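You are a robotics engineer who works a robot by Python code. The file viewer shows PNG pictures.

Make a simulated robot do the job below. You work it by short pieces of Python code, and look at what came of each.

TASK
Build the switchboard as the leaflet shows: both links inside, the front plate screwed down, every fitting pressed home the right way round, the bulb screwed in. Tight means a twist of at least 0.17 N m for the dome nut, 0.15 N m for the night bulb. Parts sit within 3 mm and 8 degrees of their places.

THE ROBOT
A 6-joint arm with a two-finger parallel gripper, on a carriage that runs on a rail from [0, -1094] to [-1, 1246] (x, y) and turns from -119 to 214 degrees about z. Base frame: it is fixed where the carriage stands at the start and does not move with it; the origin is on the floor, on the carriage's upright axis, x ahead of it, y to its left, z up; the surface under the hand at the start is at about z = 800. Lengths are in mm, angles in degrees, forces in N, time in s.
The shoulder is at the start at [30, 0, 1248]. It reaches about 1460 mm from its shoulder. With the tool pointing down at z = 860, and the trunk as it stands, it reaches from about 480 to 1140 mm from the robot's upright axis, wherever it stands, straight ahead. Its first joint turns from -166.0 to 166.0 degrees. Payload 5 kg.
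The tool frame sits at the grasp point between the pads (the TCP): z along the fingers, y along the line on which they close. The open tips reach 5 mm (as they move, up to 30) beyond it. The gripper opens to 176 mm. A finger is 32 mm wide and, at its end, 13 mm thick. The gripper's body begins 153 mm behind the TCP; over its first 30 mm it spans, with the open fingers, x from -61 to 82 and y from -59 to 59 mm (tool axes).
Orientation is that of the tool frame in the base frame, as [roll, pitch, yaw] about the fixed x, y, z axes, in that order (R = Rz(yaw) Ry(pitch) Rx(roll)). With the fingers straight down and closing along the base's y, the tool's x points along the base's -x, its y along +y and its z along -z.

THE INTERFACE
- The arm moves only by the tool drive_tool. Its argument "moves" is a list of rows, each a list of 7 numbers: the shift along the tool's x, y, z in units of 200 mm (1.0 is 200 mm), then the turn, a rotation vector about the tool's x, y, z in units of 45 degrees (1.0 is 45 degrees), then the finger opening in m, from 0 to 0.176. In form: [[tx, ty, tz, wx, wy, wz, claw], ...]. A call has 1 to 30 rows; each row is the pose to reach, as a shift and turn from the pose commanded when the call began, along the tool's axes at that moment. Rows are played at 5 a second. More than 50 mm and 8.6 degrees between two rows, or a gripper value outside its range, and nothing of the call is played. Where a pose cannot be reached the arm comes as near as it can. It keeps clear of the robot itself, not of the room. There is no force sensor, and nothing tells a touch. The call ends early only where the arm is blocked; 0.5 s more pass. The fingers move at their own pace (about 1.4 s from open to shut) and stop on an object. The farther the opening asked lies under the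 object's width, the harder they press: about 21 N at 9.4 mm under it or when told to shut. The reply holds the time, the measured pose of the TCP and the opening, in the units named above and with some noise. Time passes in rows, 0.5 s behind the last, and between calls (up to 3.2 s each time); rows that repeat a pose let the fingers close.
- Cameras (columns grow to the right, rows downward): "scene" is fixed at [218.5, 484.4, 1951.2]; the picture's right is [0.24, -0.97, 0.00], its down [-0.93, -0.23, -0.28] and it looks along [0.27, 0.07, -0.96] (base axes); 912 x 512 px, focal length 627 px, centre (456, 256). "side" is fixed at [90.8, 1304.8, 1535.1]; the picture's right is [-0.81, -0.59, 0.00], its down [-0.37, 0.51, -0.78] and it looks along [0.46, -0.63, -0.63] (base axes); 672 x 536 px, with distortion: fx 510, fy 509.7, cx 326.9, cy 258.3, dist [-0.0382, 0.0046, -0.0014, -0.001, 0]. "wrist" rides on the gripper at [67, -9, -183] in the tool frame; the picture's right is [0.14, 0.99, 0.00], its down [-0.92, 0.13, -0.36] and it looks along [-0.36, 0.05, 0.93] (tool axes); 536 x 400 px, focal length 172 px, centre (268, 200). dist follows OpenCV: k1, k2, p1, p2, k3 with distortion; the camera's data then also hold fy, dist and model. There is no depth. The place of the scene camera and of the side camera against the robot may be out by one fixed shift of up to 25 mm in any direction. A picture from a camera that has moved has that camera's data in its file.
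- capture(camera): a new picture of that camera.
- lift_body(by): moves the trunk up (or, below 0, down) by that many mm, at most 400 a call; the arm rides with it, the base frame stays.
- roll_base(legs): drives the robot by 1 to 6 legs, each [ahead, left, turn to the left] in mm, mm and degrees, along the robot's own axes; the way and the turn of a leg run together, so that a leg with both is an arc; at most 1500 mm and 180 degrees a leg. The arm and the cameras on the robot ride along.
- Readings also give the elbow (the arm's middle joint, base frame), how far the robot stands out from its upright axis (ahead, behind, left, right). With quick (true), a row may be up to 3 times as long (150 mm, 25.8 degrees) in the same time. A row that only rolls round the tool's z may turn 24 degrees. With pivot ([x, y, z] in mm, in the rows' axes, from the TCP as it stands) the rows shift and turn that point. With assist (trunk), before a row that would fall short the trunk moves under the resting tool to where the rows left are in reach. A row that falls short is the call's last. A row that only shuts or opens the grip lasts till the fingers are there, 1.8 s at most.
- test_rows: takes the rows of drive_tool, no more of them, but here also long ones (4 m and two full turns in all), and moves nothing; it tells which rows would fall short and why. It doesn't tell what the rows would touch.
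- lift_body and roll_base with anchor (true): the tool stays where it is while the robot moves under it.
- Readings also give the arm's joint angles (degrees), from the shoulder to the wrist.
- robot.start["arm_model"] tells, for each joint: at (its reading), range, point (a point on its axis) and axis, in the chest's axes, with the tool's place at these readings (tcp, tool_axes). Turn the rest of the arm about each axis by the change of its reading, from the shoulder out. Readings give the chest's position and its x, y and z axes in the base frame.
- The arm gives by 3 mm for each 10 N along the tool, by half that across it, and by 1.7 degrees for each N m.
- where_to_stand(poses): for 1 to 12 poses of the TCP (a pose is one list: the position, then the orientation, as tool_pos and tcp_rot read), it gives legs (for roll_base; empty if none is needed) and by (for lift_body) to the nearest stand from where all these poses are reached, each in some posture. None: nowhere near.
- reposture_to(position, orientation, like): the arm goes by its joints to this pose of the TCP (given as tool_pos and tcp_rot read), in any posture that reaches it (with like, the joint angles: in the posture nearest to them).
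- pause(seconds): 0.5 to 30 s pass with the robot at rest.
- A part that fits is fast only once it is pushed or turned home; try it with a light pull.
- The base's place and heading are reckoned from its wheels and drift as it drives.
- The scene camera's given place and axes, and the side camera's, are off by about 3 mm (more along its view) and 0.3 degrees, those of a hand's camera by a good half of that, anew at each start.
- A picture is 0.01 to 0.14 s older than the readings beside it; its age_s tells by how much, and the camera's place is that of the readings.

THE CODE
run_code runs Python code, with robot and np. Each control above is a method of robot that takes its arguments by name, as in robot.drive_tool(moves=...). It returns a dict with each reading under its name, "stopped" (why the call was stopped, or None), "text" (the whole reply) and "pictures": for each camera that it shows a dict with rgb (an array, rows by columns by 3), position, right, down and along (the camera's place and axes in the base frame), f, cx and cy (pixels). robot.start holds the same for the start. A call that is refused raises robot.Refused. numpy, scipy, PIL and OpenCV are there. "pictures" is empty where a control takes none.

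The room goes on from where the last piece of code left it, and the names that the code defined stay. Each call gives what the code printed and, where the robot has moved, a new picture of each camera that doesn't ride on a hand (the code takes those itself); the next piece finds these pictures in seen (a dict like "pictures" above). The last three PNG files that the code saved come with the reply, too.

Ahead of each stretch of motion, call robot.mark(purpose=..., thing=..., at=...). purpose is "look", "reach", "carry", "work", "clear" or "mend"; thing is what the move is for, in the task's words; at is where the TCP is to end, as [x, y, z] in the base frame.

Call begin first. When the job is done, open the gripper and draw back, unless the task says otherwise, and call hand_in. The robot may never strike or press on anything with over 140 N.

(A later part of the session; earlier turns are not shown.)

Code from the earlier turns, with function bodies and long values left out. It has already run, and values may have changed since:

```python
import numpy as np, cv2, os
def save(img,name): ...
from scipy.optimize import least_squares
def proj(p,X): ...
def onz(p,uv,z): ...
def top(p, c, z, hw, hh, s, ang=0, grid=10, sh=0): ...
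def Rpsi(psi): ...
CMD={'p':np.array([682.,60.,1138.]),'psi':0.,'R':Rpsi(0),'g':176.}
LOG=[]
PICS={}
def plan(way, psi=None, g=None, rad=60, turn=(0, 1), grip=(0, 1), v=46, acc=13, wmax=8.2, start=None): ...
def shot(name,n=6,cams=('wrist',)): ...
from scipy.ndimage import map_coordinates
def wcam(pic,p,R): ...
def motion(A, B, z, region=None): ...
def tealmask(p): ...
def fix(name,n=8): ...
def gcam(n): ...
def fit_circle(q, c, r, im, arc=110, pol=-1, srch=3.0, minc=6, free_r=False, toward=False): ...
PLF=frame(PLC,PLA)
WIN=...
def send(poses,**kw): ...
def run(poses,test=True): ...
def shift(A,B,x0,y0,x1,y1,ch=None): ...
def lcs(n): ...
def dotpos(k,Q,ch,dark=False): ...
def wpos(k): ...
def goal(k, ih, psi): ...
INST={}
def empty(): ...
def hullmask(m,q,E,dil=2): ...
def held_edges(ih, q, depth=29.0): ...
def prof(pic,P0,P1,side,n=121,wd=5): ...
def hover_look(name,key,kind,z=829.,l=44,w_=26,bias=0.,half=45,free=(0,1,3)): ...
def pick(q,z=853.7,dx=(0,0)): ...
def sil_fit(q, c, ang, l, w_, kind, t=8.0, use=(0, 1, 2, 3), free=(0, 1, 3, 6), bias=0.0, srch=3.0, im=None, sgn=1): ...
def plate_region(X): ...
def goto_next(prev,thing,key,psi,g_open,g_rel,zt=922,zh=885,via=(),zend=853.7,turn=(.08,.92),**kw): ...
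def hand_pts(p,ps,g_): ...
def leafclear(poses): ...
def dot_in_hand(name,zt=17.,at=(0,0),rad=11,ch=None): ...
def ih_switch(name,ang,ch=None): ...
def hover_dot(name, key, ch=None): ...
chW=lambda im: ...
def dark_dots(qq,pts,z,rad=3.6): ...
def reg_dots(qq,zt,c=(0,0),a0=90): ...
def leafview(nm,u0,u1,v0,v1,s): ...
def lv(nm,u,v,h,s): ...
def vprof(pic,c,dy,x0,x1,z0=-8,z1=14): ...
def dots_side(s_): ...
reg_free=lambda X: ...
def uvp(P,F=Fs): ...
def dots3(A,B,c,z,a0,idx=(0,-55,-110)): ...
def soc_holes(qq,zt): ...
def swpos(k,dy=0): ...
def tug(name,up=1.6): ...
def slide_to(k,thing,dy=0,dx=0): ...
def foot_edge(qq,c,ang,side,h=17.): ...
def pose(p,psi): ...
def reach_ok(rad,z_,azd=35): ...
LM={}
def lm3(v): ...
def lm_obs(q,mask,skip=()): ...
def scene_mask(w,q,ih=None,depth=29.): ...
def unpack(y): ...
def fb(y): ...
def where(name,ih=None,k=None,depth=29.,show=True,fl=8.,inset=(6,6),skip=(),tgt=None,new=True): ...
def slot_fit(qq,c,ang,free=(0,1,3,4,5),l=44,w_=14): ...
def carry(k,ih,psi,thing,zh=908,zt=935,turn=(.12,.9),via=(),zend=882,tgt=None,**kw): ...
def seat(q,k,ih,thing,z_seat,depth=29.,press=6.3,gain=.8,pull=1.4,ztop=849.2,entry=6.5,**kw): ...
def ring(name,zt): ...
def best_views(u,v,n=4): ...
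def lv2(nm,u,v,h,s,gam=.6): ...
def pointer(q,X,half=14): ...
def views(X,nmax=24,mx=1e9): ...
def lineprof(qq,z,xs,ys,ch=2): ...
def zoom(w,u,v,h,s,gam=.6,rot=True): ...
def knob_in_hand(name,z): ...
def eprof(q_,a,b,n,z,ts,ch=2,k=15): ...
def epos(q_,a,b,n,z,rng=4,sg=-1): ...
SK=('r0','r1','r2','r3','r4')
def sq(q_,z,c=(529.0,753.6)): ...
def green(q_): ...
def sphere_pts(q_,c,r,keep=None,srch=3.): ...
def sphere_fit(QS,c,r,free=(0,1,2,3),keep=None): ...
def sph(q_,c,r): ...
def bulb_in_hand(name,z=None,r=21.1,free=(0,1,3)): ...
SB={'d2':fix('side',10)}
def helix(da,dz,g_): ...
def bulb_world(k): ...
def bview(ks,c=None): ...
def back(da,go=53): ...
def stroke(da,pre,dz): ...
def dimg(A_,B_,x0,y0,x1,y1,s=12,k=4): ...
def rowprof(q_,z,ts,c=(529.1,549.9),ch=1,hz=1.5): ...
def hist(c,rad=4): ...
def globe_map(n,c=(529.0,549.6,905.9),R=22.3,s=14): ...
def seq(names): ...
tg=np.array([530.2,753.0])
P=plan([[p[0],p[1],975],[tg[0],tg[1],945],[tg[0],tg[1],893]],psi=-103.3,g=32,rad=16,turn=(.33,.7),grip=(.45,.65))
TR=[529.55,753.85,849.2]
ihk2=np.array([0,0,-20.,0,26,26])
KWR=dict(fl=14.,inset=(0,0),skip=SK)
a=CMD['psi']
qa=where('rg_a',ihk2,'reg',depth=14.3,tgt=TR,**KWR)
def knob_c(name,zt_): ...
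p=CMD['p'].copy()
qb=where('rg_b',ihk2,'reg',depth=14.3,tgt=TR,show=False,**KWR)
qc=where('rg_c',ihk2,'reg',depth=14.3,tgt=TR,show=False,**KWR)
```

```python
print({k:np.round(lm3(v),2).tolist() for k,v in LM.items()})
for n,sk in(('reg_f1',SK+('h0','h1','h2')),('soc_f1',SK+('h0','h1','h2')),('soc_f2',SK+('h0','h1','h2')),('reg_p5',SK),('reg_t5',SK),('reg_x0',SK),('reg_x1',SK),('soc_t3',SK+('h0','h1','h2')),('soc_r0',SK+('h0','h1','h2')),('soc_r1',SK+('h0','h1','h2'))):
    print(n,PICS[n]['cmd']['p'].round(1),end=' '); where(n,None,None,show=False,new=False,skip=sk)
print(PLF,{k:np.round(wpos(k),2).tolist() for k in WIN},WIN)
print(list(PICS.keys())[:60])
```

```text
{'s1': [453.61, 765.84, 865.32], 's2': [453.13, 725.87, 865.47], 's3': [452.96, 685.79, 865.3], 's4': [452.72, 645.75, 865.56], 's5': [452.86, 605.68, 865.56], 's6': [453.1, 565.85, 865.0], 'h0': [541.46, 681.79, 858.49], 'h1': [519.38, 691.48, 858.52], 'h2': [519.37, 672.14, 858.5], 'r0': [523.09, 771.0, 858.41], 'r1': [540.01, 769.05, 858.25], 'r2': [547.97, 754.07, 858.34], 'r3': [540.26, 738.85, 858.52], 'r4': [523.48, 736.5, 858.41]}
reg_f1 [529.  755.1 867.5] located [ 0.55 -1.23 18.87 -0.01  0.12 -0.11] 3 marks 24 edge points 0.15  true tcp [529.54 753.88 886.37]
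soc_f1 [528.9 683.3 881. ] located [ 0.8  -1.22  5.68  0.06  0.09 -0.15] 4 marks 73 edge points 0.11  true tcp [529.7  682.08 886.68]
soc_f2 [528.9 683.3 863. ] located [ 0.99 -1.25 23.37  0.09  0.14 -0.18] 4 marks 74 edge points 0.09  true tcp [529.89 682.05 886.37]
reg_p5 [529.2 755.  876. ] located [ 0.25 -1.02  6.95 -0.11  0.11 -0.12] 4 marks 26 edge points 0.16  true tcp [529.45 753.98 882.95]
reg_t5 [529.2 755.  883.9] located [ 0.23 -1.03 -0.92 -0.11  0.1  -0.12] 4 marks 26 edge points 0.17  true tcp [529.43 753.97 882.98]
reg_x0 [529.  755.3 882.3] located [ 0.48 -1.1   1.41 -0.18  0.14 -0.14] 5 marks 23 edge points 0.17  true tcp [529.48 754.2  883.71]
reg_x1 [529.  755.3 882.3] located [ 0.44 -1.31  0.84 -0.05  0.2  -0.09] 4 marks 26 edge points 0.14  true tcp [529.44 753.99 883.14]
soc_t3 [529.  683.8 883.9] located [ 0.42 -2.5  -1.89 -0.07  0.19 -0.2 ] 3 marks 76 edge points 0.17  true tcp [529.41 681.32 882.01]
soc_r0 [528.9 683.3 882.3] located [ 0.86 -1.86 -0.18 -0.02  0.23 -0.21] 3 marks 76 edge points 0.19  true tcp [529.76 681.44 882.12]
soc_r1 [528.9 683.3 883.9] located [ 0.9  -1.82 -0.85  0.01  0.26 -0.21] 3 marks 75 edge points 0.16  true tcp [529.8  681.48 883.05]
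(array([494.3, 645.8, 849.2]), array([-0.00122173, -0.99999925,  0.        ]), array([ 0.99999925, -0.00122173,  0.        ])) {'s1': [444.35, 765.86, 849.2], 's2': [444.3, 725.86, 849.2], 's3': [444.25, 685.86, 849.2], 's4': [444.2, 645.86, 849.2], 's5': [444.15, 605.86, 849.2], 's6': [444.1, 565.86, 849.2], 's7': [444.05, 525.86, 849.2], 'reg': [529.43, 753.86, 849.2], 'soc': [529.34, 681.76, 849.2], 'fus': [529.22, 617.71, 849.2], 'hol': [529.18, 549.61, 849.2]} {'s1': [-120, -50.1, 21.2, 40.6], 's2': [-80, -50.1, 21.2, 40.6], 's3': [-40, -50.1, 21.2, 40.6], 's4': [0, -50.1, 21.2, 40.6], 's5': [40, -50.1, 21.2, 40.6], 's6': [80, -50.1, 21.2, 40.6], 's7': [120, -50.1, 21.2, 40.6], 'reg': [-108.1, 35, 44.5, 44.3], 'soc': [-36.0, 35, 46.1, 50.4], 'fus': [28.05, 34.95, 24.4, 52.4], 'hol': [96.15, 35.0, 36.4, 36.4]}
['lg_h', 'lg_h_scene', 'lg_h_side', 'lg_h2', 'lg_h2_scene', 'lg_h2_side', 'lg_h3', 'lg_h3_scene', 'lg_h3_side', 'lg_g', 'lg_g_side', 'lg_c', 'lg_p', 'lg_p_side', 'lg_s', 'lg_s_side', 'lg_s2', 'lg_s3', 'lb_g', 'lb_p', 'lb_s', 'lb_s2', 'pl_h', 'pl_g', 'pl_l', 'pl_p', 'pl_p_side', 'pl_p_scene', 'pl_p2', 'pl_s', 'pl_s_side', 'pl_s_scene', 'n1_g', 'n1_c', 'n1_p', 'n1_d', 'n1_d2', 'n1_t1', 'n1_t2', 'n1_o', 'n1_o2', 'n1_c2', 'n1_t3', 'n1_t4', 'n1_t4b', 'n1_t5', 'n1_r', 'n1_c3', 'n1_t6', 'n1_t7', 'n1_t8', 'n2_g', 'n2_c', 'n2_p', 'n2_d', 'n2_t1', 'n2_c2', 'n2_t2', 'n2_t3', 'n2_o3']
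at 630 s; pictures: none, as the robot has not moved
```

```python
import io,contextlib
ALL=SK+('h0','h1','h2')
def pose_of(q_,keys,c0):
    m=tealmask(q_); O=lm_obs(q_,m,()); ks=[k for k in keys if k in O]
    if len(ks)<2: return None
    A_=np.array([lm3(LM[k])[:2] for k in ks]); B_=np.array([np.ravel(onz(q_,O[k],lm3(LM[k])[2]))[:2] for k in ks])
    s=least_squares(lambda y:((A_-c0)@np.array([[1,np.radians(y[2])],[-np.radians(y[2]),1]])+c0+y[:2]-B_).ravel(),np.zeros(3),loss='soft_l1',f_scale=.1)
    return s.x.round(2).tolist(),len(ks),round(float(np.abs(s.fun).max()),2)
keep={n:PICS[n].get('x') for n in PICS}
for n in ['reg_p','reg_t','reg_p2','reg_p3','reg_f0','reg_f1','reg_r0','reg_r1','reg_r3','reg_p4','reg_w0','reg_w2','soc_h','soc_p','soc_t','soc_a0','soc_f0','soc_f2','soc_r0','soc_r1','soc_p2','soc_t3','s1_c0','s2_c0','s4_c0','reg_x0','reg_x1','reg_p5','reg_t5','fus_p','fus_t','hol_t','kn_c','kn_p','kn_p2','bu_c','bu_s3','rg_o','rg_p','rg_a','rg_b','rg_c']:
    with contextlib.redirect_stdout(io.StringIO()): q_=where(n,None,None,show=False,new=False,skip=ALL)
    print('%-7s'%n,'tcp',q_['tp'].round(2),'off',q_['x'].round(2),' reg',pose_of(q_,SK,wpos('reg')[:2]),' soc',pose_of(q_,('h0','h1','h2'),wpos('soc')[:2]))
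for n,v in keep.items():
    if v is not None: PICS[n]['x']=v
```

```text
reg_p   tcp [529.53 753.82 882.94] off [ 0.54 -1.3   6.56 -0.17  0.07 -0.23]  reg ([0.12, -0.15, -0.97], 5, 0.31)  soc None
reg_t   tcp [529.98 754.09 885.66] off [ 0.99 -1.03 -0.45 -0.18  0.18 -0.19]  reg ([0.78, -0.8, -0.88], 5, 0.42)  soc None
reg_p2  tcp [529.85 753.58 882.54] off [ 0.86 -1.54  9.54 -0.03  0.07 -0.22]  reg ([0.43, -0.29, -0.91], 5, 0.29)  soc None
reg_p3  tcp [529.79 754.04 878.89] off [ 0.8  -1.08 10.39  0.04  0.03 -0.19]  reg ([0.37, -0.24, -0.87], 5, 0.2)  soc None
reg_f0  tcp [529.7  753.86 892.55] off [ 0.71 -1.25 -0.45 -0.07  0.22 -0.08]  reg None  soc None
reg_f1  tcp [529.54 753.88 886.37] off [ 0.55 -1.23 18.87 -0.01  0.12 -0.11]  reg ([0.18, -0.29, 2.35], 2, 0.5)  soc None
reg_r0  tcp [529.48 753.8  882.45] off [ 0.49 -1.31  0.15 -0.07  0.09 -0.22]  reg ([0.07, -0.27, -0.93], 5, 0.36)  soc None
reg_r1  tcp [529.47 753.81 882.46] off [ 0.48 -1.31 -1.24 -0.07  0.08 -0.22]  reg ([0.06, -0.26, -0.94], 5, 0.37)  soc None
reg_r3  tcp [529.3  753.62 883.7 ] off [ 0.31 -1.5  -0.   -0.02  0.18 -0.18]  reg ([-0.02, -0.83, -0.85], 5, 0.36)  soc None
reg_p4  tcp [529.06 753.48 882.15] off [ 0.06 -1.64  8.15 -0.02  0.01 -0.19]  reg ([-0.34, -0.49, -0.92], 5, 0.34)  soc None
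reg_w0  tcp [529.96 753.7  882.08] off [ 0.97 -1.42  0.78 -0.01  0.07 -0.19]  reg ([0.53, -0.25, -0.9], 5, 0.35)  soc None
reg_w2  tcp [529.65 753.76 880.84] off [ 0.65 -1.36 -0.46  0.02  0.11 -0.12]  reg ([0.09, 0.07, 0.03], 5, 0.09)  soc None
soc_h   tcp [529.14 679.99 907.76] off [ 0.37 -2.35 -0.24 -0.13 -0.01 -0.27]  reg ([-0.04, -0.21, 0.16], 5, 0.08)  soc None
soc_p   tcp [529.38 680.82 882.18] off [ 0.48 -2.51  7.15 -0.26  0.07 -0.19]  reg ([0.05, -0.15, 0.04], 5, 0.05)  soc ([0.05, -0.21, 0.11], 3, 0.11)
soc_t   tcp [529.77 681.32 883.96] off [ 0.87 -2.01 -0.2  -0.26  0.13 -0.3 ]  reg ([0.12, -0.1, 0.12], 5, 0.1)  soc ([0.42, -0.3, 0.05], 3, 0.28)
soc_a0  tcp [529.64 681.24 881.73] off [ 0.75 -2.09  0.23 -0.12  0.1  -0.28]  reg ([0.15, -0.1, 0.11], 5, 0.09)  soc ([0.28, 0.19, -0.1], 3, 0.11)
soc_f0  tcp [529.95 682.42 887.91] off [ 1.05 -0.88 -1.09 -0.04  0.31 -0.19]  reg ([0.06, -0.09, 0.15], 5, 0.05)  soc ([-2.52, -0.11, -4.26], 2, 0.34)
soc_f2  tcp [529.89 682.05 886.37] off [ 0.99 -1.25 23.37  0.09  0.14 -0.18]  reg ([0.09, -0.1, 0.1], 5, 0.08)  soc ([-2.93, -0.58, -4.28], 2, 0.3)
soc_r0  tcp [529.76 681.44 882.12] off [ 0.86 -1.86 -0.18 -0.02  0.23 -0.21]  reg ([-0.01, -0.09, 0.15], 5, 0.09)  soc ([0.34, 0.01, -0.0], 3, 0.1)
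soc_r1  tcp [529.8  681.48 883.05] off [ 0.9  -1.82 -0.85  0.01  0.26 -0.21]  reg ([0.04, -0.07, 0.11], 5, 0.11)  soc ([0.38, -0.24, 0.01], 3, 0.19)
soc_p2  tcp [529.41 681.35 882.01] off [ 0.42 -2.47  6.01 -0.11  0.18 -0.19]  reg ([0.06, -0.07, 0.1], 5, 0.04)  soc ([0.01, -0.14, -0.0], 3, 0.11)
soc_t3  tcp [529.41 681.32 882.01] off [ 0.42 -2.5  -1.89 -0.07  0.19 -0.2 ]  reg ([0.04, -0.07, 0.11], 5, 0.04)  soc ([0.01, -0.15, -0.01], 3, 0.11)
s1_c0   tcp [443.91 761.15 888.98] off [ 0.15 -1.11 -0.02 -0.01 -0.07 -0.24]  reg ([0.07, -0.01, -0.49], 4, 2.66)  soc None
s2_c0   tcp [444.08 725.55 881.65] off [ 0.11 -2.21 -1.15  0.17 -0.08 -0.22]  reg ([-0.03, -0.12, 0.11], 5, 0.06)  soc None
s4_c0   tcp [442.96 646.6  882.3 ] off [-0.82 -1.16 -0.5   0.34 -0.15 -0.21]  reg ([-0.04, 0.07, 0.12], 5, 0.03)  soc ([0.06, 0.01, 0.02], 3, 0.03)
reg_x0  tcp [529.49 754.13 883.82] off [ 0.49 -1.17  1.52 -0.17  0.1  -0.16]  reg ([0.13, -0.11, -0.13], 5, 0.12)  soc ([0.01, -0.2, -0.09], 3, 0.11)
reg_x1  tcp [529.4  753.83 883.38] off [ 0.4  -1.47  1.08 -0.07  0.08 -0.17]  reg ([0.0, -0.21, -0.93], 5, 0.36)  soc ([-0.06, -0.4, -0.25], 3, 0.02)
reg_p5  tcp [529.49 753.85 883.16] off [ 0.29 -1.15  7.16 -0.12  0.05 -0.17]  reg ([0.07, -0.17, -0.91], 5, 0.28)  soc ([0.02, -0.34, -0.21], 3, 0.04)
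reg_t5  tcp [529.47 753.85 883.17] off [ 0.27 -1.15 -0.73 -0.12  0.05 -0.18]  reg ([0.08, -0.17, -0.88], 5, 0.27)  soc ([0.02, -0.32, -0.19], 3, 0.04)
fus_p   tcp [529.66 617.54 898.09] off [ 0.09  0.2   7.83 -0.13 -0.04 -0.14]  reg ([0.08, 0.24, -0.75], 5, 0.22)  soc ([0.11, 0.04, -0.03], 3, 0.04)
fus_t   tcp [529.68 617.66 898.05] off [ 0.1   0.32 -1.72 -0.16 -0.07 -0.15]  reg ([0.05, 0.26, -0.74], 5, 0.23)  soc ([0.11, 0.06, -0.06], 3, 0.04)
hol_t   tcp [529.09 550.88 888.94] off [-0.21 -0.37 -1.72 -0.18  0.14  0.24]  reg None  soc ([-0.08, 0.05, -0.02], 3, 0.03)
kn_c    tcp [529.51 755.44 904.66] off [-0.24  1.18 -1.84 -0.31  0.01  0.03]  reg None  soc ([-0.03, -0.07, -0.09], 3, 0.07)
kn_p    tcp [529.71 754.43 890.12] off [-0.11  1.64  4.92 -0.26 -0.05 -0.07]  reg None  soc ([-0.02, -0.12, -0.13], 3, 0.07)
kn_p2   tcp [530.16 754.72 888.79] off [-0.11  1.58  5.39 -0.25 -0.06 -0.03]  reg None  soc ([-0.02, -0.06, -0.09], 3, 0.05)
bu_c    tcp [527.41 550.21 950.4 ] off [-1.68  0.86  0.9  -0.1   0.03  0.09]  reg ([-0.19, 0.01, -0.2], 4, 0.2)  soc ([-0.09, 0.14, -0.08], 3, 0.14)
bu_s3   tcp [529.97 550.15 921.33] off [-0.57  0.7   0.63 -0.08  0.16 -0.25]  reg ([0.85, 0.11, -1.62], 3, 6.06)  soc None
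rg_o    tcp [528.04 753.42 892.3 ] off [-2.16  0.42 -0.7  -0.11  0.03  0.01]  reg ([1.11, -1.68, 4.79], 2, 0.59)  soc ([-0.11, -0.2, -0.03], 3, 0.08)
rg_p    tcp [530.25 754.29 886.98] off [-1.05  0.99 10.98 -0.01  0.06  0.1 ]  reg ([-1.32, -0.58, -3.6], 3, 4.21)  soc ([-0.02, -0.08, -0.1], 3, 0.04)
rg_a    tcp [529.74 753.75 888.17] off [-1.56  0.45 -1.13 -0.01  0.01 -0.  ]  reg ([-1.24, -1.1, -2.2], 3, 4.06)  soc ([-0.15, -0.26, -0.09], 3, 0.13)
rg_b    tcp [529.43 753.78 888.38] off [-1.87  0.48 -0.92 -0.08  0.01  0.04]  reg ([-0.04, -2.11, 1.57], 2, 0.71)  soc ([1.13, 0.96, 6.59], 3, 2.59)
rg_c    tcp [529.87 753.37 889.07] off [-1.43  0.07 -1.33  0.01  0.09  0.05]  reg ([0.12, -2.68, 0.89], 2, 0.79)  soc ([-0.06, -0.28, -0.01], 2, 0.01)
at 630 s; pictures: none, as the robot has not moved
```

```python
p=CMD['p']-[0,0,1.1]; a=CMD['psi']
p2=np.array([530.95,753.35,883.4])
robot.mark(purpose='mend',thing='regulator',at=p2.round(1).tolist())
r=send([(p,a,17),(p,a,60),(np.r_[p2[:2],888.5],-96.7,60),(np.r_[p2[:2],886],-90,60),(p2,-90,60),(p2,-90,60),(p2,-90,60)])
ihr=np.array([0,0,-25.,0,48,48]); KR=dict(fl=8.,inset=(5,5),skip=SK)
qa=where('rf_o',ihr,'reg',depth=29,**KR)
def reg_pose(q_):
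    cx,cy=wpos('reg')[:2]; z=857.9
    e=[epos(q_,[cx-20,cy+24],[cx-10,cy+24],[0,1],z),epos(q_,[cx+10,cy+24],[cx+20,cy+24],[0,1],z),epos(q_,[cx-18,cy-24],[cx-10,cy-24],[0,-1],z),epos(q_,[cx+10,cy-24],[cx+18,cy-24],[0,-1],z)]
    O=lm_obs(q_,tealmask(q_),()); d={k:(np.ravel(onz(q_,O[k],858.4))[:2]-lm3(LM[k])[:2]).round(2).tolist() for k in SK if k in O}
    return e,d
print(reg_pose(qa))
for n in('reg_p5','reg_t5','reg_x0'):
    with contextlib.redirect_stdout(io.StringIO()): q_=where(n,None,None,show=False,new=False,skip=SK)
    print(n,q_['tp'].round(2),reg_pose(q_))
```

```text
t=632.1 cmd [531.  753.4 883.4] -90.0 err [0.3 1.4 0. ] [-0.1  0.2 -0. ] gap 59.9 q7 147.4 
located [-1.32  0.71 -0.63  0.02  0.15  0.  ] 5 marks 24 edge points 0.19  true tcp [529.63 754.06 882.77]
   part foot [529.49 754.08 828.77] top [529.56 754.07 857.77] -> move by [-0.05 -0.22] turn by -0.07
([0.12, 0.91, 1.09, 1.23], {'r0': [1.59, -2.3], 'r1': [-0.54, -1.33], 'r2': [-0.42, -0.69], 'r3': [-2.06, 2.9], 'r4': [-0.35, -0.33]})
reg_p5 [529.45 753.98 882.95] ([0.43, 0.58, 0.85, 1.1], {'r0': [0.11, 0.09], 'r1': [0.21, -0.13], 'r2': [0.3, -0.29], 'r3': [-0.14, -0.1], 'r4': [-0.43, 0.17]})
reg_t5 [529.43 753.97 882.98] ([0.41, 0.57, 0.87, 1.13], {'r0': [0.11, 0.08], 'r1': [0.22, -0.13], 'r2': [0.3, -0.28], 'r3': [-0.12, -0.11], 'r4': [-0.44, 0.16]})
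reg_x0 [529.48 754.2  883.71] ([0.11, 0.64, 1.17, 0.76], {'r0': [0.19, 0.02], 'r1': [0.06, 0.04], 'r2': [0.05, -0.02], 'r3': [0.2, -0.07], 'r4': [-0.01, -0.03]})
at 632 s; pictures: scene, side, a.png
```

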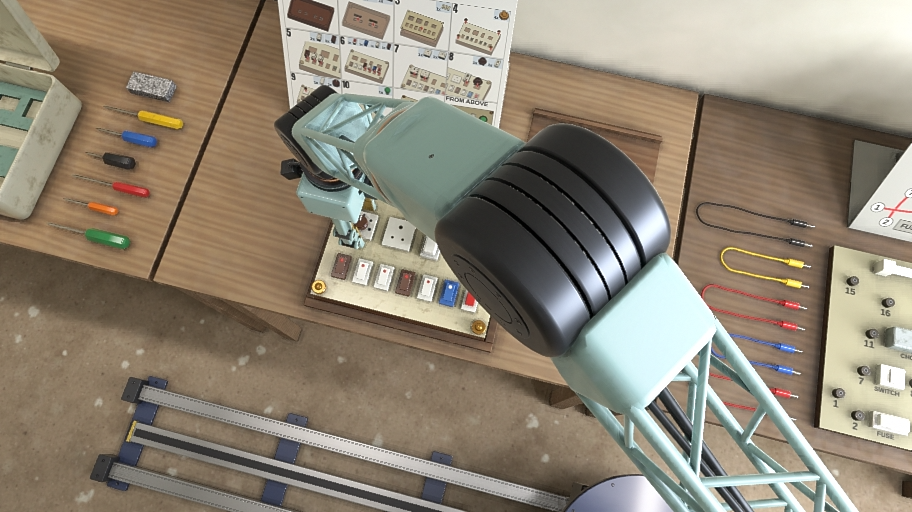

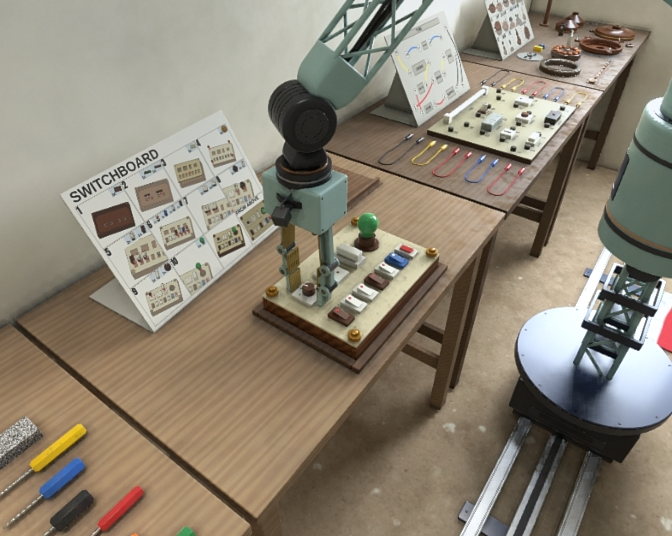

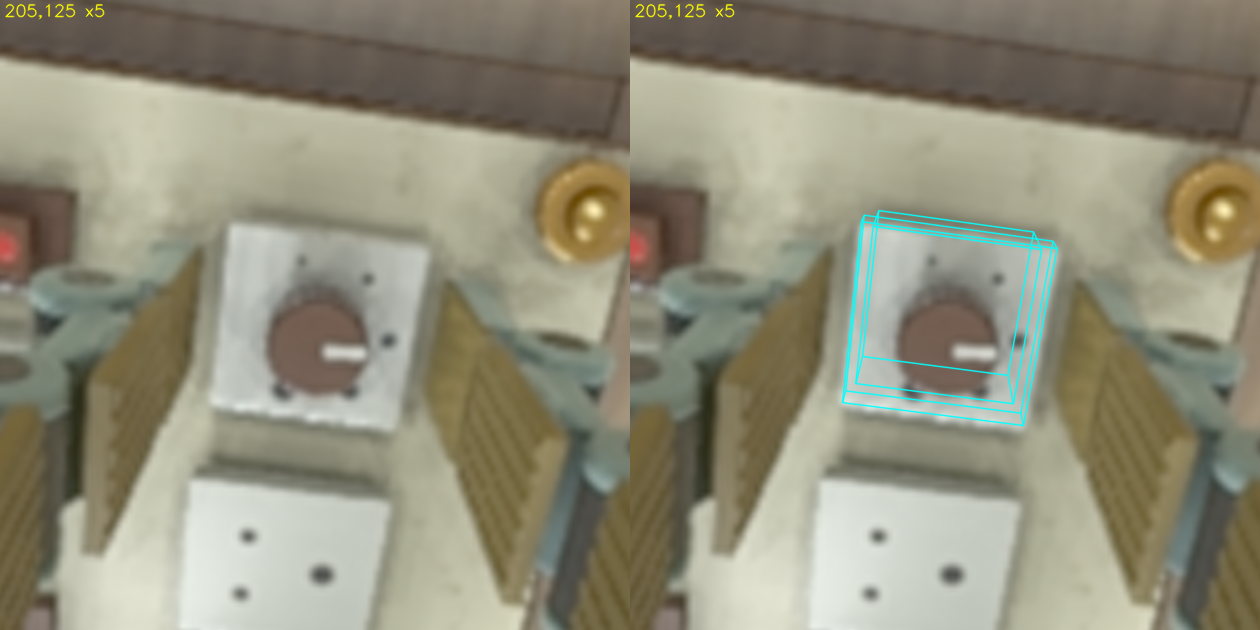

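```python
p=CMD['p']+[-.15,-.15,0]; a=-90.12
r=send([(p,a,0)])
qb=where('rf_g',ihr,'reg',depth=29,show=False,**KR); print(reg_pose(qb)); ZR0=qb['tp'][2]
if 46<r['finger_gap']<51:
    r=send([(np.r_[p[:2],z_],a,0) for z_ in(886,892,900,908,913,914,912,910,910,910)])
    ihr[2]=857.9-ZR0
    q=where('rf_h',ihr,'reg',depth=29,**KR); print(shift(PICS['rf_g'],PICS['rf_h'],254,172,284,204))
```

```text
t=633.1 cmd [530.8 753.2 883.4] -90.1 err [0.3 2.  0. ] [-0.1   0.1   0.02] gap 48.9 q7 147.5 
located [-1.34  1.25 -0.72 -0.03  0.18  0.06] 4 marks 25 edge points 0.16  true tcp [529.46 754.45 882.68]
   part foot [529.28 754.42 828.68] top [529.38 754.43 857.68] -> move by [ 0.15 -0.56] turn by -0.01
([0.55, 1.3, 0.89, 0.91], {'r0': [1.4, -2.85], 'r1': [-0.68, -1.71], 'r2': [-0.36, -0.29], 'r3': [-2.17, 3.08], 'r4': [0.24, 3.54]})
t=635.2 cmd [530.8 753.2 910. ] -90.1 err [0.9 0.9 0.2] [-0.1   0.1   0.02] gap 48.9 q7 147.5 
located [-1.16  0.36 -0.71 -0.03  0.22  0.09] 5 marks 25 edge points 0.17  true tcp [529.64 753.56 909.29]
   part foot [529.43 753.53 855.51] top [529.54 753.54 884.51] -> move by [-0.    0.33] turn by -0.04
(array([-0.05, -0.01,  0.98,  0.88]), np.float64(3.6))
at 635 s; pictures: scene, side, a.png
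```

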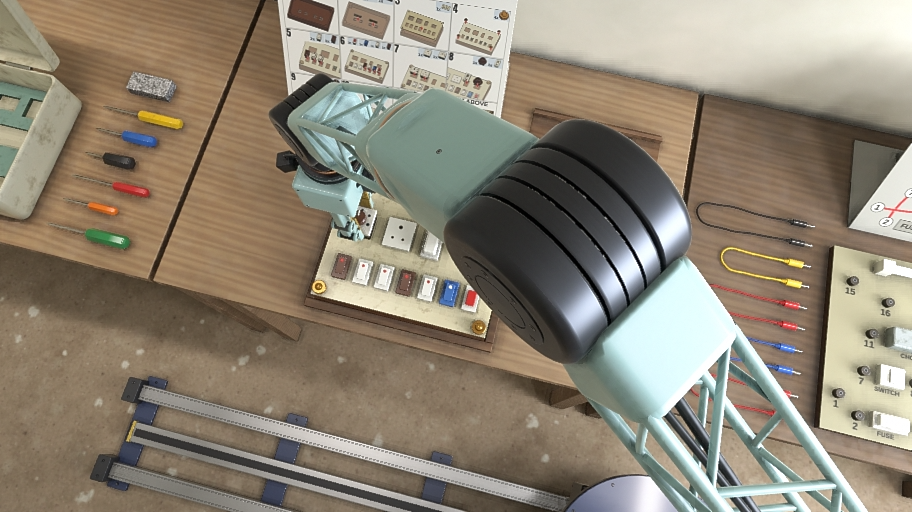

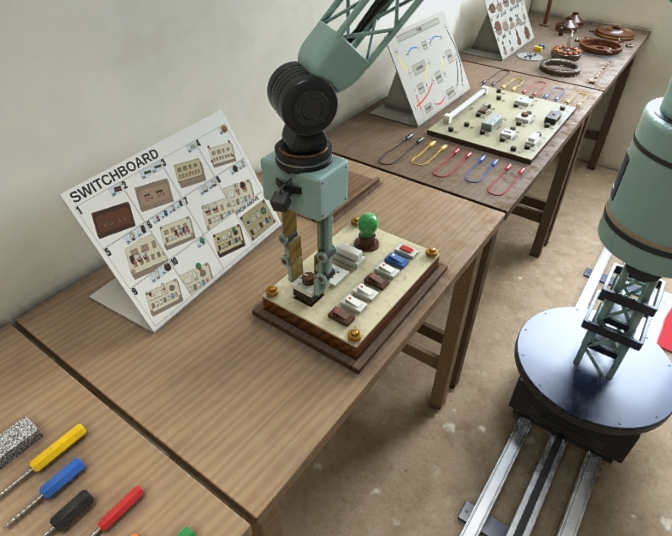

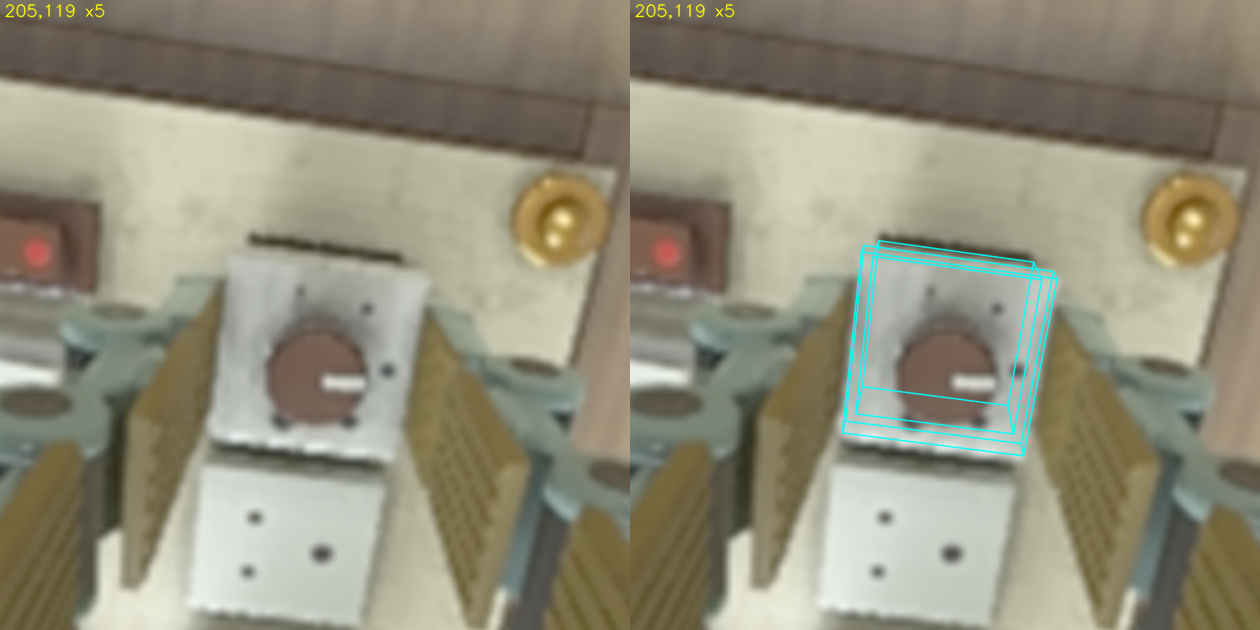

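```python
p=CMD['p']+[0,.25,0]
robot.mark(purpose='mend',thing='regulator',at=[round(p[0],1),round(p[1],1),883])
r=send([(np.r_[p[:2],z_],a,0) for z_ in(909,906,901.5,897.5,897.5)])
if r['tool_pos'][2]-897.5<2.4:
    r=send([(np.r_[p[:2],z_],a,0) for z_ in(892.5,887.5,883,879,876.2,876.2,876.2)])
q1=where('rf_p',ihr,'reg',depth=29,show=False,**KR); print(reg_pose(q1)); SB['rp']=fix('side',14)
print(shift(PICS['rf_g'],PICS['rf_p'],254,172,284,204))
```

```text
t=636.4 cmd [530.8 753.4 897.5] -90.1 err [ 0.3  1.8 -0.7] [-0.1   0.2   0.02] gap 48.9 q7 147.5 
t=637.8 cmd [530.8 753.4 876.2] -90.1 err [-1.2  1.2  7.7] [-0.1   0.2   0.02] gap 48.9 q7 147.4 
located [-1.32  1.01  6.45 -0.02  0.2   0.08] 4 marks 24 edge points 0.14  true tcp [529.48 754.46 882.65]
   part foot [529.3  754.44 828.86] top [529.4  754.45 857.86] -> move by [ 0.14 -0.58] turn by -0.03
([0.4, 1.4, 0.9, 1.03], {'r0': [1.38, -2.9], 'r1': [-0.61, -1.1], 'r2': [-0.3, -0.28], 'r3': [-2.32, 3.18], 'r4': [0.18, 3.97]})
(array([0.01, 0.02, 1.04, 0.69]), np.float64(2.0))
at 638 s; pictures: scene, side
```

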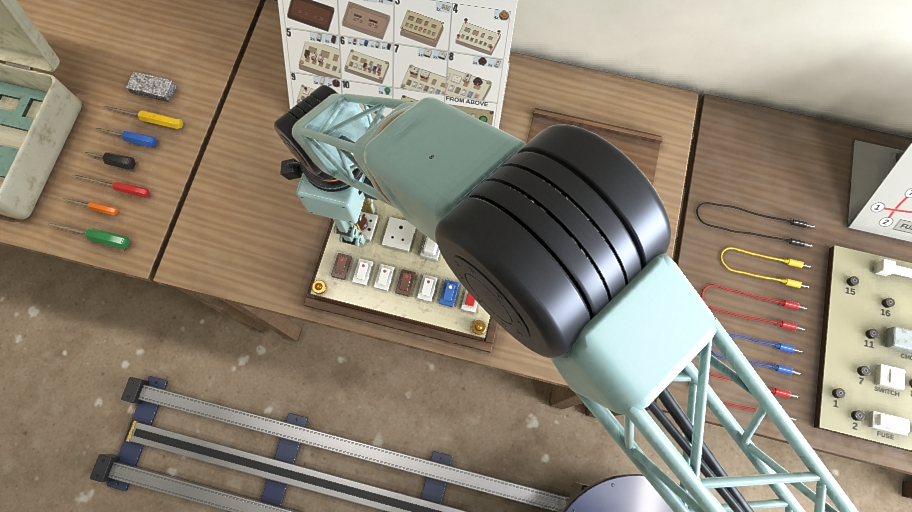

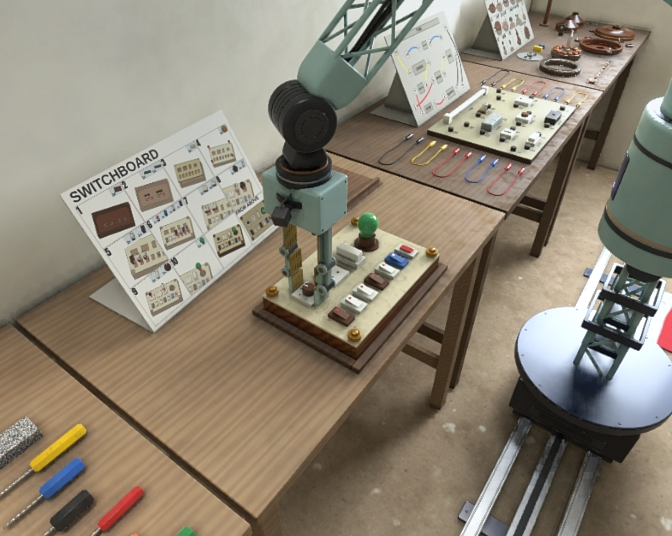

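```python
r=send([(np.r_[p[:2],z_],a,0) for z_ in(879,882,883.4,884,884.35,884.35,884.35,884.35)])
q2=where('rf_t',ihr,'reg',depth=29,show=False,**KR); print(reg_pose(q2)); SB['rt']=fix('side',14)
print('hand moved',(q2['tp']-q1['tp']).round(2),'side: finger',shift(SB['rp'],SB['rt'],312,272,334,304))
save(dimg(SB['rp'],SB['rt'],284,262,338,312,10),'b.png')
```

```text
t=639.5 cmd [530.8 753.4 884.4] -90.1 err [-1.2  1.2 -0.5] [-0.1   0.2   0.02] gap 48.9 q7 147.4 
located [-1.32  1.01 -1.7  -0.02  0.2   0.08] 4 marks 24 edge points 0.16  true tcp [529.48 754.46 882.65]
   part foot [529.29 754.44 828.87] top [529.4  754.45 857.87] -> move by [ 0.14 -0.58] turn by -0.03
([0.5, 1.28, 0.9, 1.02], {'r0': [1.37, -2.76], 'r1': [-0.73, -1.92], 'r2': [-0.25, -0.34], 'r3': [-2.58, 3.14], 'r4': [0.17, 3.88]})
hand moved [ 0. -0.  0.] side: finger (array([ 0.01, -0.02,  1.  ,  0.14]), np.float64(2.0))
at 640 s; pictures: scene, side, b.png
```

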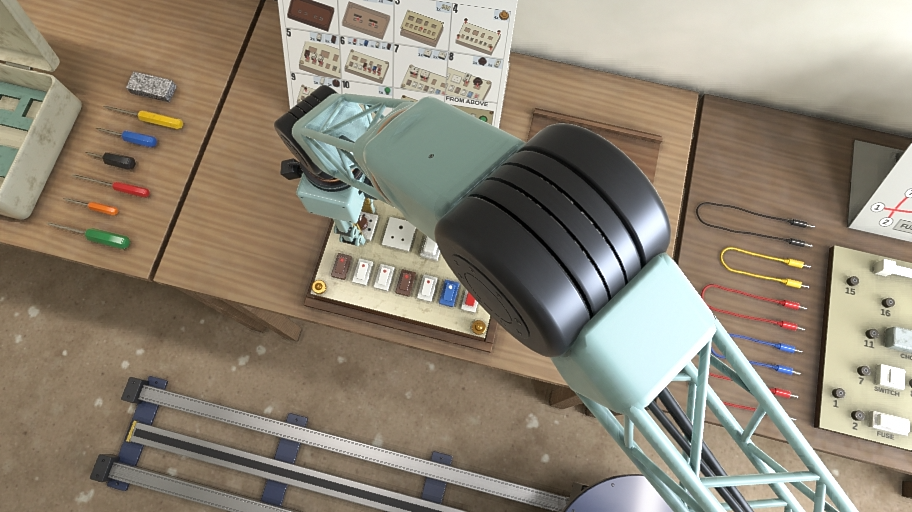

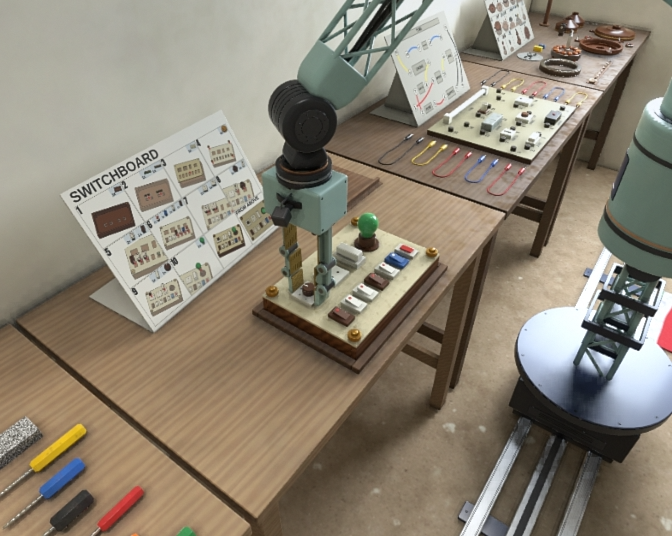

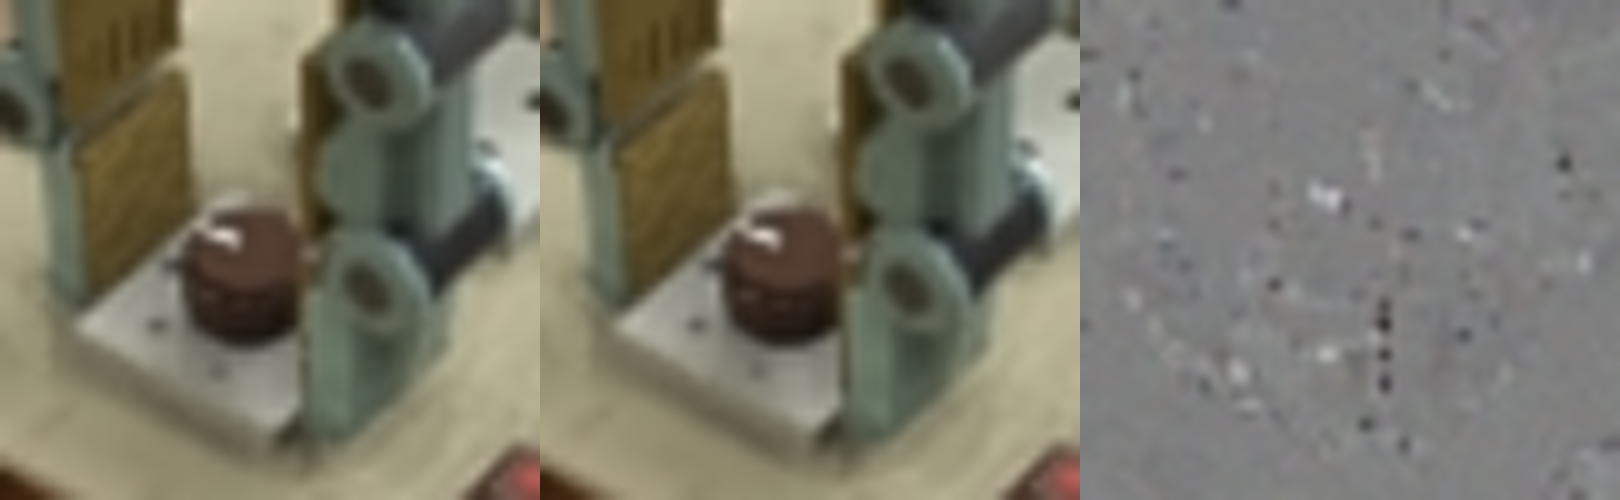

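```python
robot.mark(purpose='clear',thing='regulator',at=[round(p[0],1),round(p[1],1),990])
r=send([(CMD['p'].copy(),a,60)])
q3=where('rf_r',ihr,'reg',depth=29,show=False,**KR); print(reg_pose(q3))
print('hand sprang',(q3['x']-q2['x']).round(2))
# pointer heading and knob height
def ptr_world(q_,z=873.0):
    xs=np.arange(3.5,9.6,1.); ys=np.arange(-4,4.1,.2); C=[]
    for x_ in xs:
        u=proj(q_,np.c_[np.full(len(ys),529.45+x_),753.86+ys,np.full(len(ys),z)])-.5; pr=map_coordinates(q_['rgb'][...,2].astype(float),[u[:,1],u[:,0]],order=3)
        w_=np.clip(pr-(pr.min()+pr.max())/2,0,None); C.append(w_@ys/w_.sum())
    k=np.polyfit(xs,C,1); return round(np.degrees(np.arctan(k[0])),1),k.round(2)
print('pointer',ptr_world(q3),ptr_world(q2),ptr_world(gcam('rg_a')))
save(top(q3,wpos('reg'),873,34,34,10,grid=10),'a.png')
```

```text
t=640.3 cmd [530.8 753.4 884.4] -90.1 err [-0.5  0.1 -0.5] [0.   0.2  0.02] gap 60.2 q7 147.4 
located [-0.94 -0.3  -0.73  0.05  0.19  0.04] 5 marks 24 edge points 0.17  true tcp [529.86 753.15 883.62]
   part foot [529.67 753.19 829.84] top [529.77 753.17 858.84] -> move by [-0.24  0.66] turn by 0.01
([0.61, 1.27, 0.83, 0.98], {'r0': [1.17, -1.74], 'r1': [-0.72, -0.93], 'r2': [-0.46, -0.12], 'r3': [-2.61, 2.94], 'r4': [1.05, 3.92]})
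hand sprang [ 0.37 -1.31  0.97  0.07 -0.01 -0.04]
pointer (np.float64(6.5), array([ 0.11, -0.3 ])) (np.float64(6.2), array([ 0.11, -0.4 ])) (np.float64(7.9), array([ 0.14, -0.79]))
at 640 s; pictures: scene, side, a.png
```

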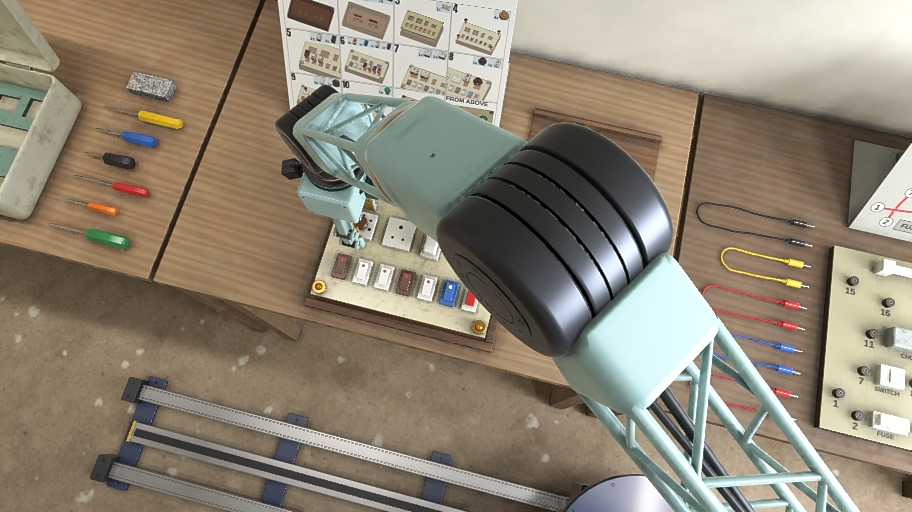

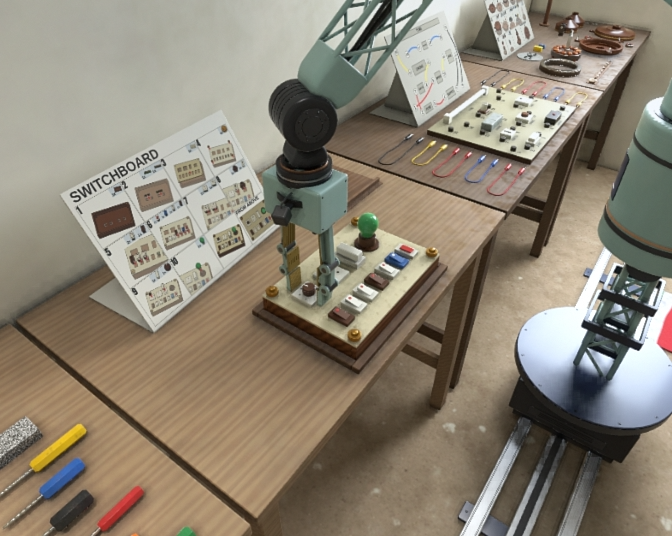

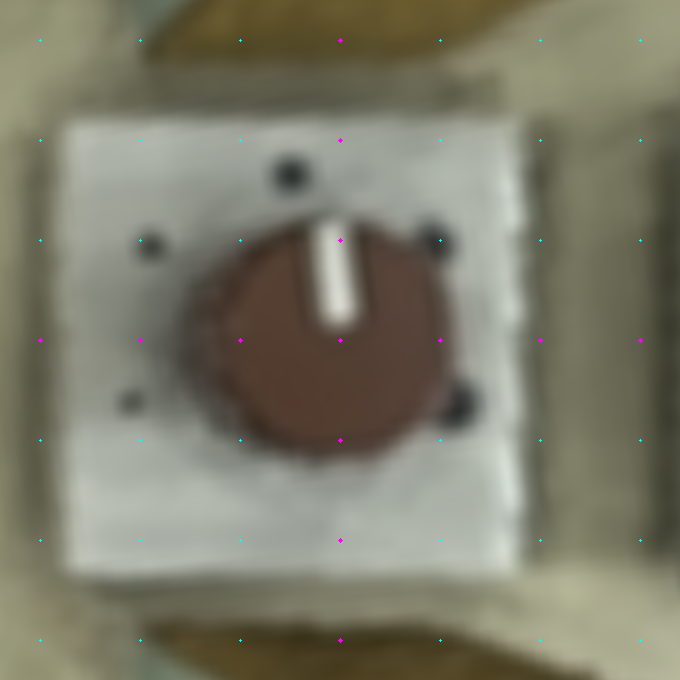

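```python
shot('rf_r2',16)
def inhand_edges(n,ztop):
    qq=wcam(PICS[n],np.zeros(3),Rpsi(0))
    near=[epos(qq,[-24,y0],[-24,y1],[-1,0],ztop) for y0,y1 in((-20,-10),(10,20))]; far=[epos(qq,[24,y0],[24,y1],[1,0],ztop) for y0,y1 in((-18,-10),(10,18))]
    return round((np.mean(far)-np.mean(near))/2,2)
def rel_soc(n):
    # regulator centre against the socket's holes in the same picture
    with contextlib.redirect_stdout(io.StringIO()): q_=where(n,None,None,show=False,new=False,skip=SK)
    e,_=reg_pose(q_); O=lm_obs(q_,tealmask(q_),()); h=np.mean([np.ravel(onz(q_,O[k],858.5))[:2]-lm3(LM[k])[:2] for k in('h0','h1','h2') if k in O],0) if any(k in O for k in('h0','h1','h2')) else np.zeros(2)
    cx,cy=wpos('reg')[:2]; ex=[epos(q_,[cx+24,cy+18],[cx+24,cy+22],[1,0],857.9),epos(q_,[cx-24,cy+18],[cx-24,cy+22],[-1,0],857.9)]
    return 'hand',q_['tp'].round(2),'reg y',round((np.mean(e[:2])-np.mean(e[2:]))/2,2),'far edge only',round(-np.mean(e[2:]),2),'x',round((ex[0]-ex[1])/2,2),'socket resid',h.round(2),'in hand',inhand_edges(n,857.9-q_['tp'][2])
for n in['reg_p','reg_p2','reg_p3','reg_r0','reg_p4','reg_w0','reg_w2','reg_x0','reg_x1','reg_p5','reg_t5','rf_o','rf_g','rf_p','rf_t','rf_r','rf_r2']: print('%-7s'%n,*rel_soc(n))
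```

```text
reg_p   hand [529.53 753.82 882.94] reg y -0.36 far edge only -1.08 x 0.23 socket resid [0. 0.] in hand 0.23
reg_p2  hand [529.85 753.58 882.54] reg y -0.46 far edge only -1.12 x 0.46 socket resid [0. 0.] in hand 0.16
reg_p3  hand [529.79 754.04 878.89] reg y -0.39 far edge only -1.03 x 0.43 socket resid [0. 0.] in hand 0.59
reg_r0  hand [529.48 753.8  882.45] reg y -0.45 far edge only -1.19 x 0.13 socket resid [0. 0.] in hand 0.37
reg_p4  hand [529.13 755.31 882.13] reg y 1.18 far edge only 0.5 x -0.24 socket resid [-0.08 -0.03] in hand 0.28
reg_w0  hand [529.96 753.7  882.08] reg y -0.45 far edge only -1.14 x 0.58 socket resid [0. 0.] in hand 0.28
reg_w2  hand [529.65 753.76 880.84] reg y -0.15 far edge only -0.8 x -0.39 socket resid [0. 0.] in hand 0.06
reg_x0  hand [529.48 754.2  883.71] reg y -0.3 far edge only -0.96 x -0.32 socket resid [ 0.01 -0.05] in hand 0.55
reg_x1  hand [529.44 753.99 883.14] reg y -0.22 far edge only -0.96 x 0.01 socket resid [ 0.02 -0.05] in hand 0.33
reg_p5  hand [529.45 753.98 882.95] reg y -0.24 far edge only -0.98 x 0.08 socket resid [ 0.02 -0.05] in hand 0.3
reg_t5  hand [529.43 753.97 882.98] reg y -0.26 far edge only -1.0 x 0.03 socket resid [ 0.02 -0.05] in hand 0.31
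rf_o    hand [529.63 754.06 882.77] reg y -0.32 far edge only -1.16 x 0.34 socket resid [ 0.03 -0.03] in hand 0.53
rf_g    hand [529.46 754.45 882.68] reg y 0.01 far edge only -0.9 x 0.1 socket resid [ 0.04 -0.11] in hand 0.57
rf_p    hand [529.48 754.46 882.65] reg y -0.03 far edge only -0.97 x 0.11 socket resid [ 0.04 -0.1 ] in hand 0.62
rf_t    hand [529.48 754.46 882.65] reg y -0.03 far edge only -0.96 x 0.12 socket resid [ 0.04 -0.11] in hand 0.63
rf_r    hand [529.86 753.15 883.62] reg y 0.02 far edge only -0.9 x -0.15 socket resid [ 0.01 -0.03] in hand -0.7
rf_r2   hand [529.85 753.14 883.62] reg y 0.01 far edge only -0.92 x -0.16 socket resid [ 0.01 -0.03] in hand -0.7
at 640 s; pictures: none, as the robot has not moved
```

```python
for i,l in enumerate(LOG[:24]): print(i,'t %.1f'%l[1]['clock'],l[0]['p'].round(1),round(l[0].get('psi',0),1),'g',l[0].get('g'),'read',np.round(l[1]['tool_pos'],1),'gap',l[1]['finger_gap'])
for n in['lg_p','lg_s','lg_s2','lg_s3','lb_g','lb_p','lb_s','lb_s2']:
    w=PICS[n]; print(n,w['cmd']['p'].round(1),w['cmd'].get('g'),'clock',w['read']['clock'],'age',w.get('age_s'),None if 'x' not in w else np.round(w['x'],2))
for a_,b_ in(('lg_p','lg_s'),('lg_s','lg_s2'),('lg_s2','lg_s3'),('lb_p','lb_s'),('lb_s','lb_s2')):
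    print(a_,b_,(PICS[b_]['cmd']['p']-PICS[a_]['cmd']['p']).round(1),motion(PICS[a_],PICS[b_],812),shift(PICS[a_],PICS[b_],258,168,278,200))
save(np.vstack([np.hstack([zoom(PICS[n],268,185,50,4,.7,False) for n in ns]) for ns in(['lg_p','lg_s','lg_s2','lg_s3'],['lb_g','lb_p','lb_s','lb_s2'])]),'a.png')
```

```text
0 t 4.1 [672. 594. 885.] 65.6 g 40.0 read [670.8 594.9 884.9] gap 40.6
1 t 8.0 [718.6 540.6 835.3] 64.6 g 32.0 read [719.2 540.4 835.1] gap 32.6
2 t 9.0 [718.6 540.6 835.3] 64.6 g 4.0 read [719.4 540.9 836.2] gap 7.8
3 t 11.7 [480.2 585.  854. ] 90.0 g 4.0 read [479.  584.9 853.7] gap 7.8
4 t 12.8 [483.  585.6 843. ] 90.1 g 4.0 read [482.5 585.5 844.5] gap 7.8
5 t 13.4 [483.  585.6 838. ] 90.1 g 4.0 read [482.5 585.5 844.5] gap 7.8
6 t 14.0 [483.  585.6 846.5] 90.1 g 4.0 read [482.5 585.6 844.5] gap 7.8
7 t 14.6 [483.  585.6 846.5] 90.1 g 28.0 read [483.1 586.3 848.4] gap 28.6
8 t 17.4 [691.2 717.2 835.8] 55.3 g 28.0 read [691.5 718.  836.9] gap 28.6
9 t 18.1 [691.2 717.2 835.8] 55.3 g 0.0 read [690.3 717.3 837. ] gap 8.2
10 t 20.8 [482.8 705.4 854. ] 90.1 g 0.0 read [484.3 705.4 852.8] gap 8.2
11 t 22.1 [482.  705.5 840. ] 90.1 g 0.0 read [482.8 705.5 845.6] gap 8.2
12 t 22.8 [482.  705.5 846.5] 90.1 g 0.0 read [481.9 705.9 845.2] gap 8.2
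13 t 23.5 [482.  705.5 846.5] 90.1 g 38.0 read [481.6 705.2 846.7] gap 37.9
14 t 27.1 [799.2 399.1 862. ] 81.8 g 38.0 read [800.4 399.  861.9] gap 37.9
15 t 28.4 [798.5 399.9 840. ] 81.8 g 38.0 read [798.  398.9 841.3] gap 37.9
16 t 29.1 [798.5 399.9 840. ] 81.8 g 0.0 read [797.9 399.  841.1] gap 28.1
17 t 30.4 [798.5 399.9 868. ] 81.8 g 0.0 read [798.2 399.7 868.2] gap 28.1
18 t 34.9 [522.6 643.5 885.5] 0.1 g 0.0 read [521.8 643.9 886. ] gap 28.1
19 t 36.1 [522.4 643.7 876.5] -0.2 g 0.0 read [522.4 644.  877. ] gap 28.1
20 t 37.2 [522.4 643.7 865. ] -0.2 g 0.0 read [523.8 643.6 869.4] gap 28.1
21 t 38.3 [522.4 643.7 869. ] -0.2 g 37.0 read [521.6 644.4 867.9] gap 36.3
22 t 42.6 [547.7 357.6 833.5] 100.0 g 37.0 read [548.5 357.1 833.4] gap 36.3
23 t 43.5 [546.9 357.7 833.5] 100.0 g 0.0 read [546.7 358.1 835.1] gap 23.0
lg_p [480.2 585.  854. ] 4.0 clock 11.7 age 0.093 [-0.62 -1.09 -0.2  -0.01 -0.04 -0.15]
lg_s [483.  585.6 843. ] 4.0 clock 12.8 age 0.077 [-0.12  0.42  1.47  0.05 -0.03 -0.25]
lg_s2 [483.  585.6 838. ] 4.0 clock 13.4 age 0.077 None
lg_s3 [483.  585.6 846.5] 4.0 clock 14.0 age 0.078 None
lb_g [691.2 717.2 835.8] 28.0 clock 17.4 age 0.095 [0.12 0.06 0.27 0.07 0.11 0.04]
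lb_p [482.8 705.4 854. ] 0.0 clock 20.8 age 0.097 [ 0.69 -0.06 -0.31  0.16  0.01  0.03]
lb_s [482.  705.5 840. ] 0.0 clock 22.1 age 0.081 None
lb_s2 [482.  705.5 846.5] 0.0 clock 22.8 age 0.097 [ 0.6  -0.19 -1.35  0.01  0.02  0.02]
lg_p lg_s [  2.8   0.6 -11. ] (array([ 3.33,  2.7 , -9.26,  0.01,  0.06, -0.09]), 86, np.float64(3.38)) (array([-0.  ,  0.1 ,  0.98,  1.32]), np.float64(5.9))
lg_s lg_s2 [ 0.  0. -5.] (array([-0.02, -0.02, -0.09,  0.02, -0.03,  0.  ]), 78, np.float64(0.49)) (array([-0.  ,  0.  ,  1.01,  0.04]), np.float64(3.1))
lg_s2 lg_s3 [0.  0.  8.5] (array([-0.02, -0.  , -0.3 , -0.05, -0.03, -0.01]), 85, np.float64(0.72)) (array([ 0.01, -0.  ,  1.02,  0.92]), np.float64(2.2))
lb_p lb_s [ -0.8   0.1 -14. ] (array([-0.3 , -5.46, -4.69,  0.2 ,  0.66,  1.03]), 39, np.float64(2.7)) (array([-0.03,  0.02,  0.97,  0.82]), np.float64(2.6))
lb_s lb_s2 [0.  0.  6.5] (array([-0.17, -0.23,  0.01,  0.02, -0.  ,  0.06]), 39, np.float64(0.36)) (array([ 0.01, -0.  ,  1.  , -0.18]), np.float64(2.0))
at 640 s; pictures: a.png
```

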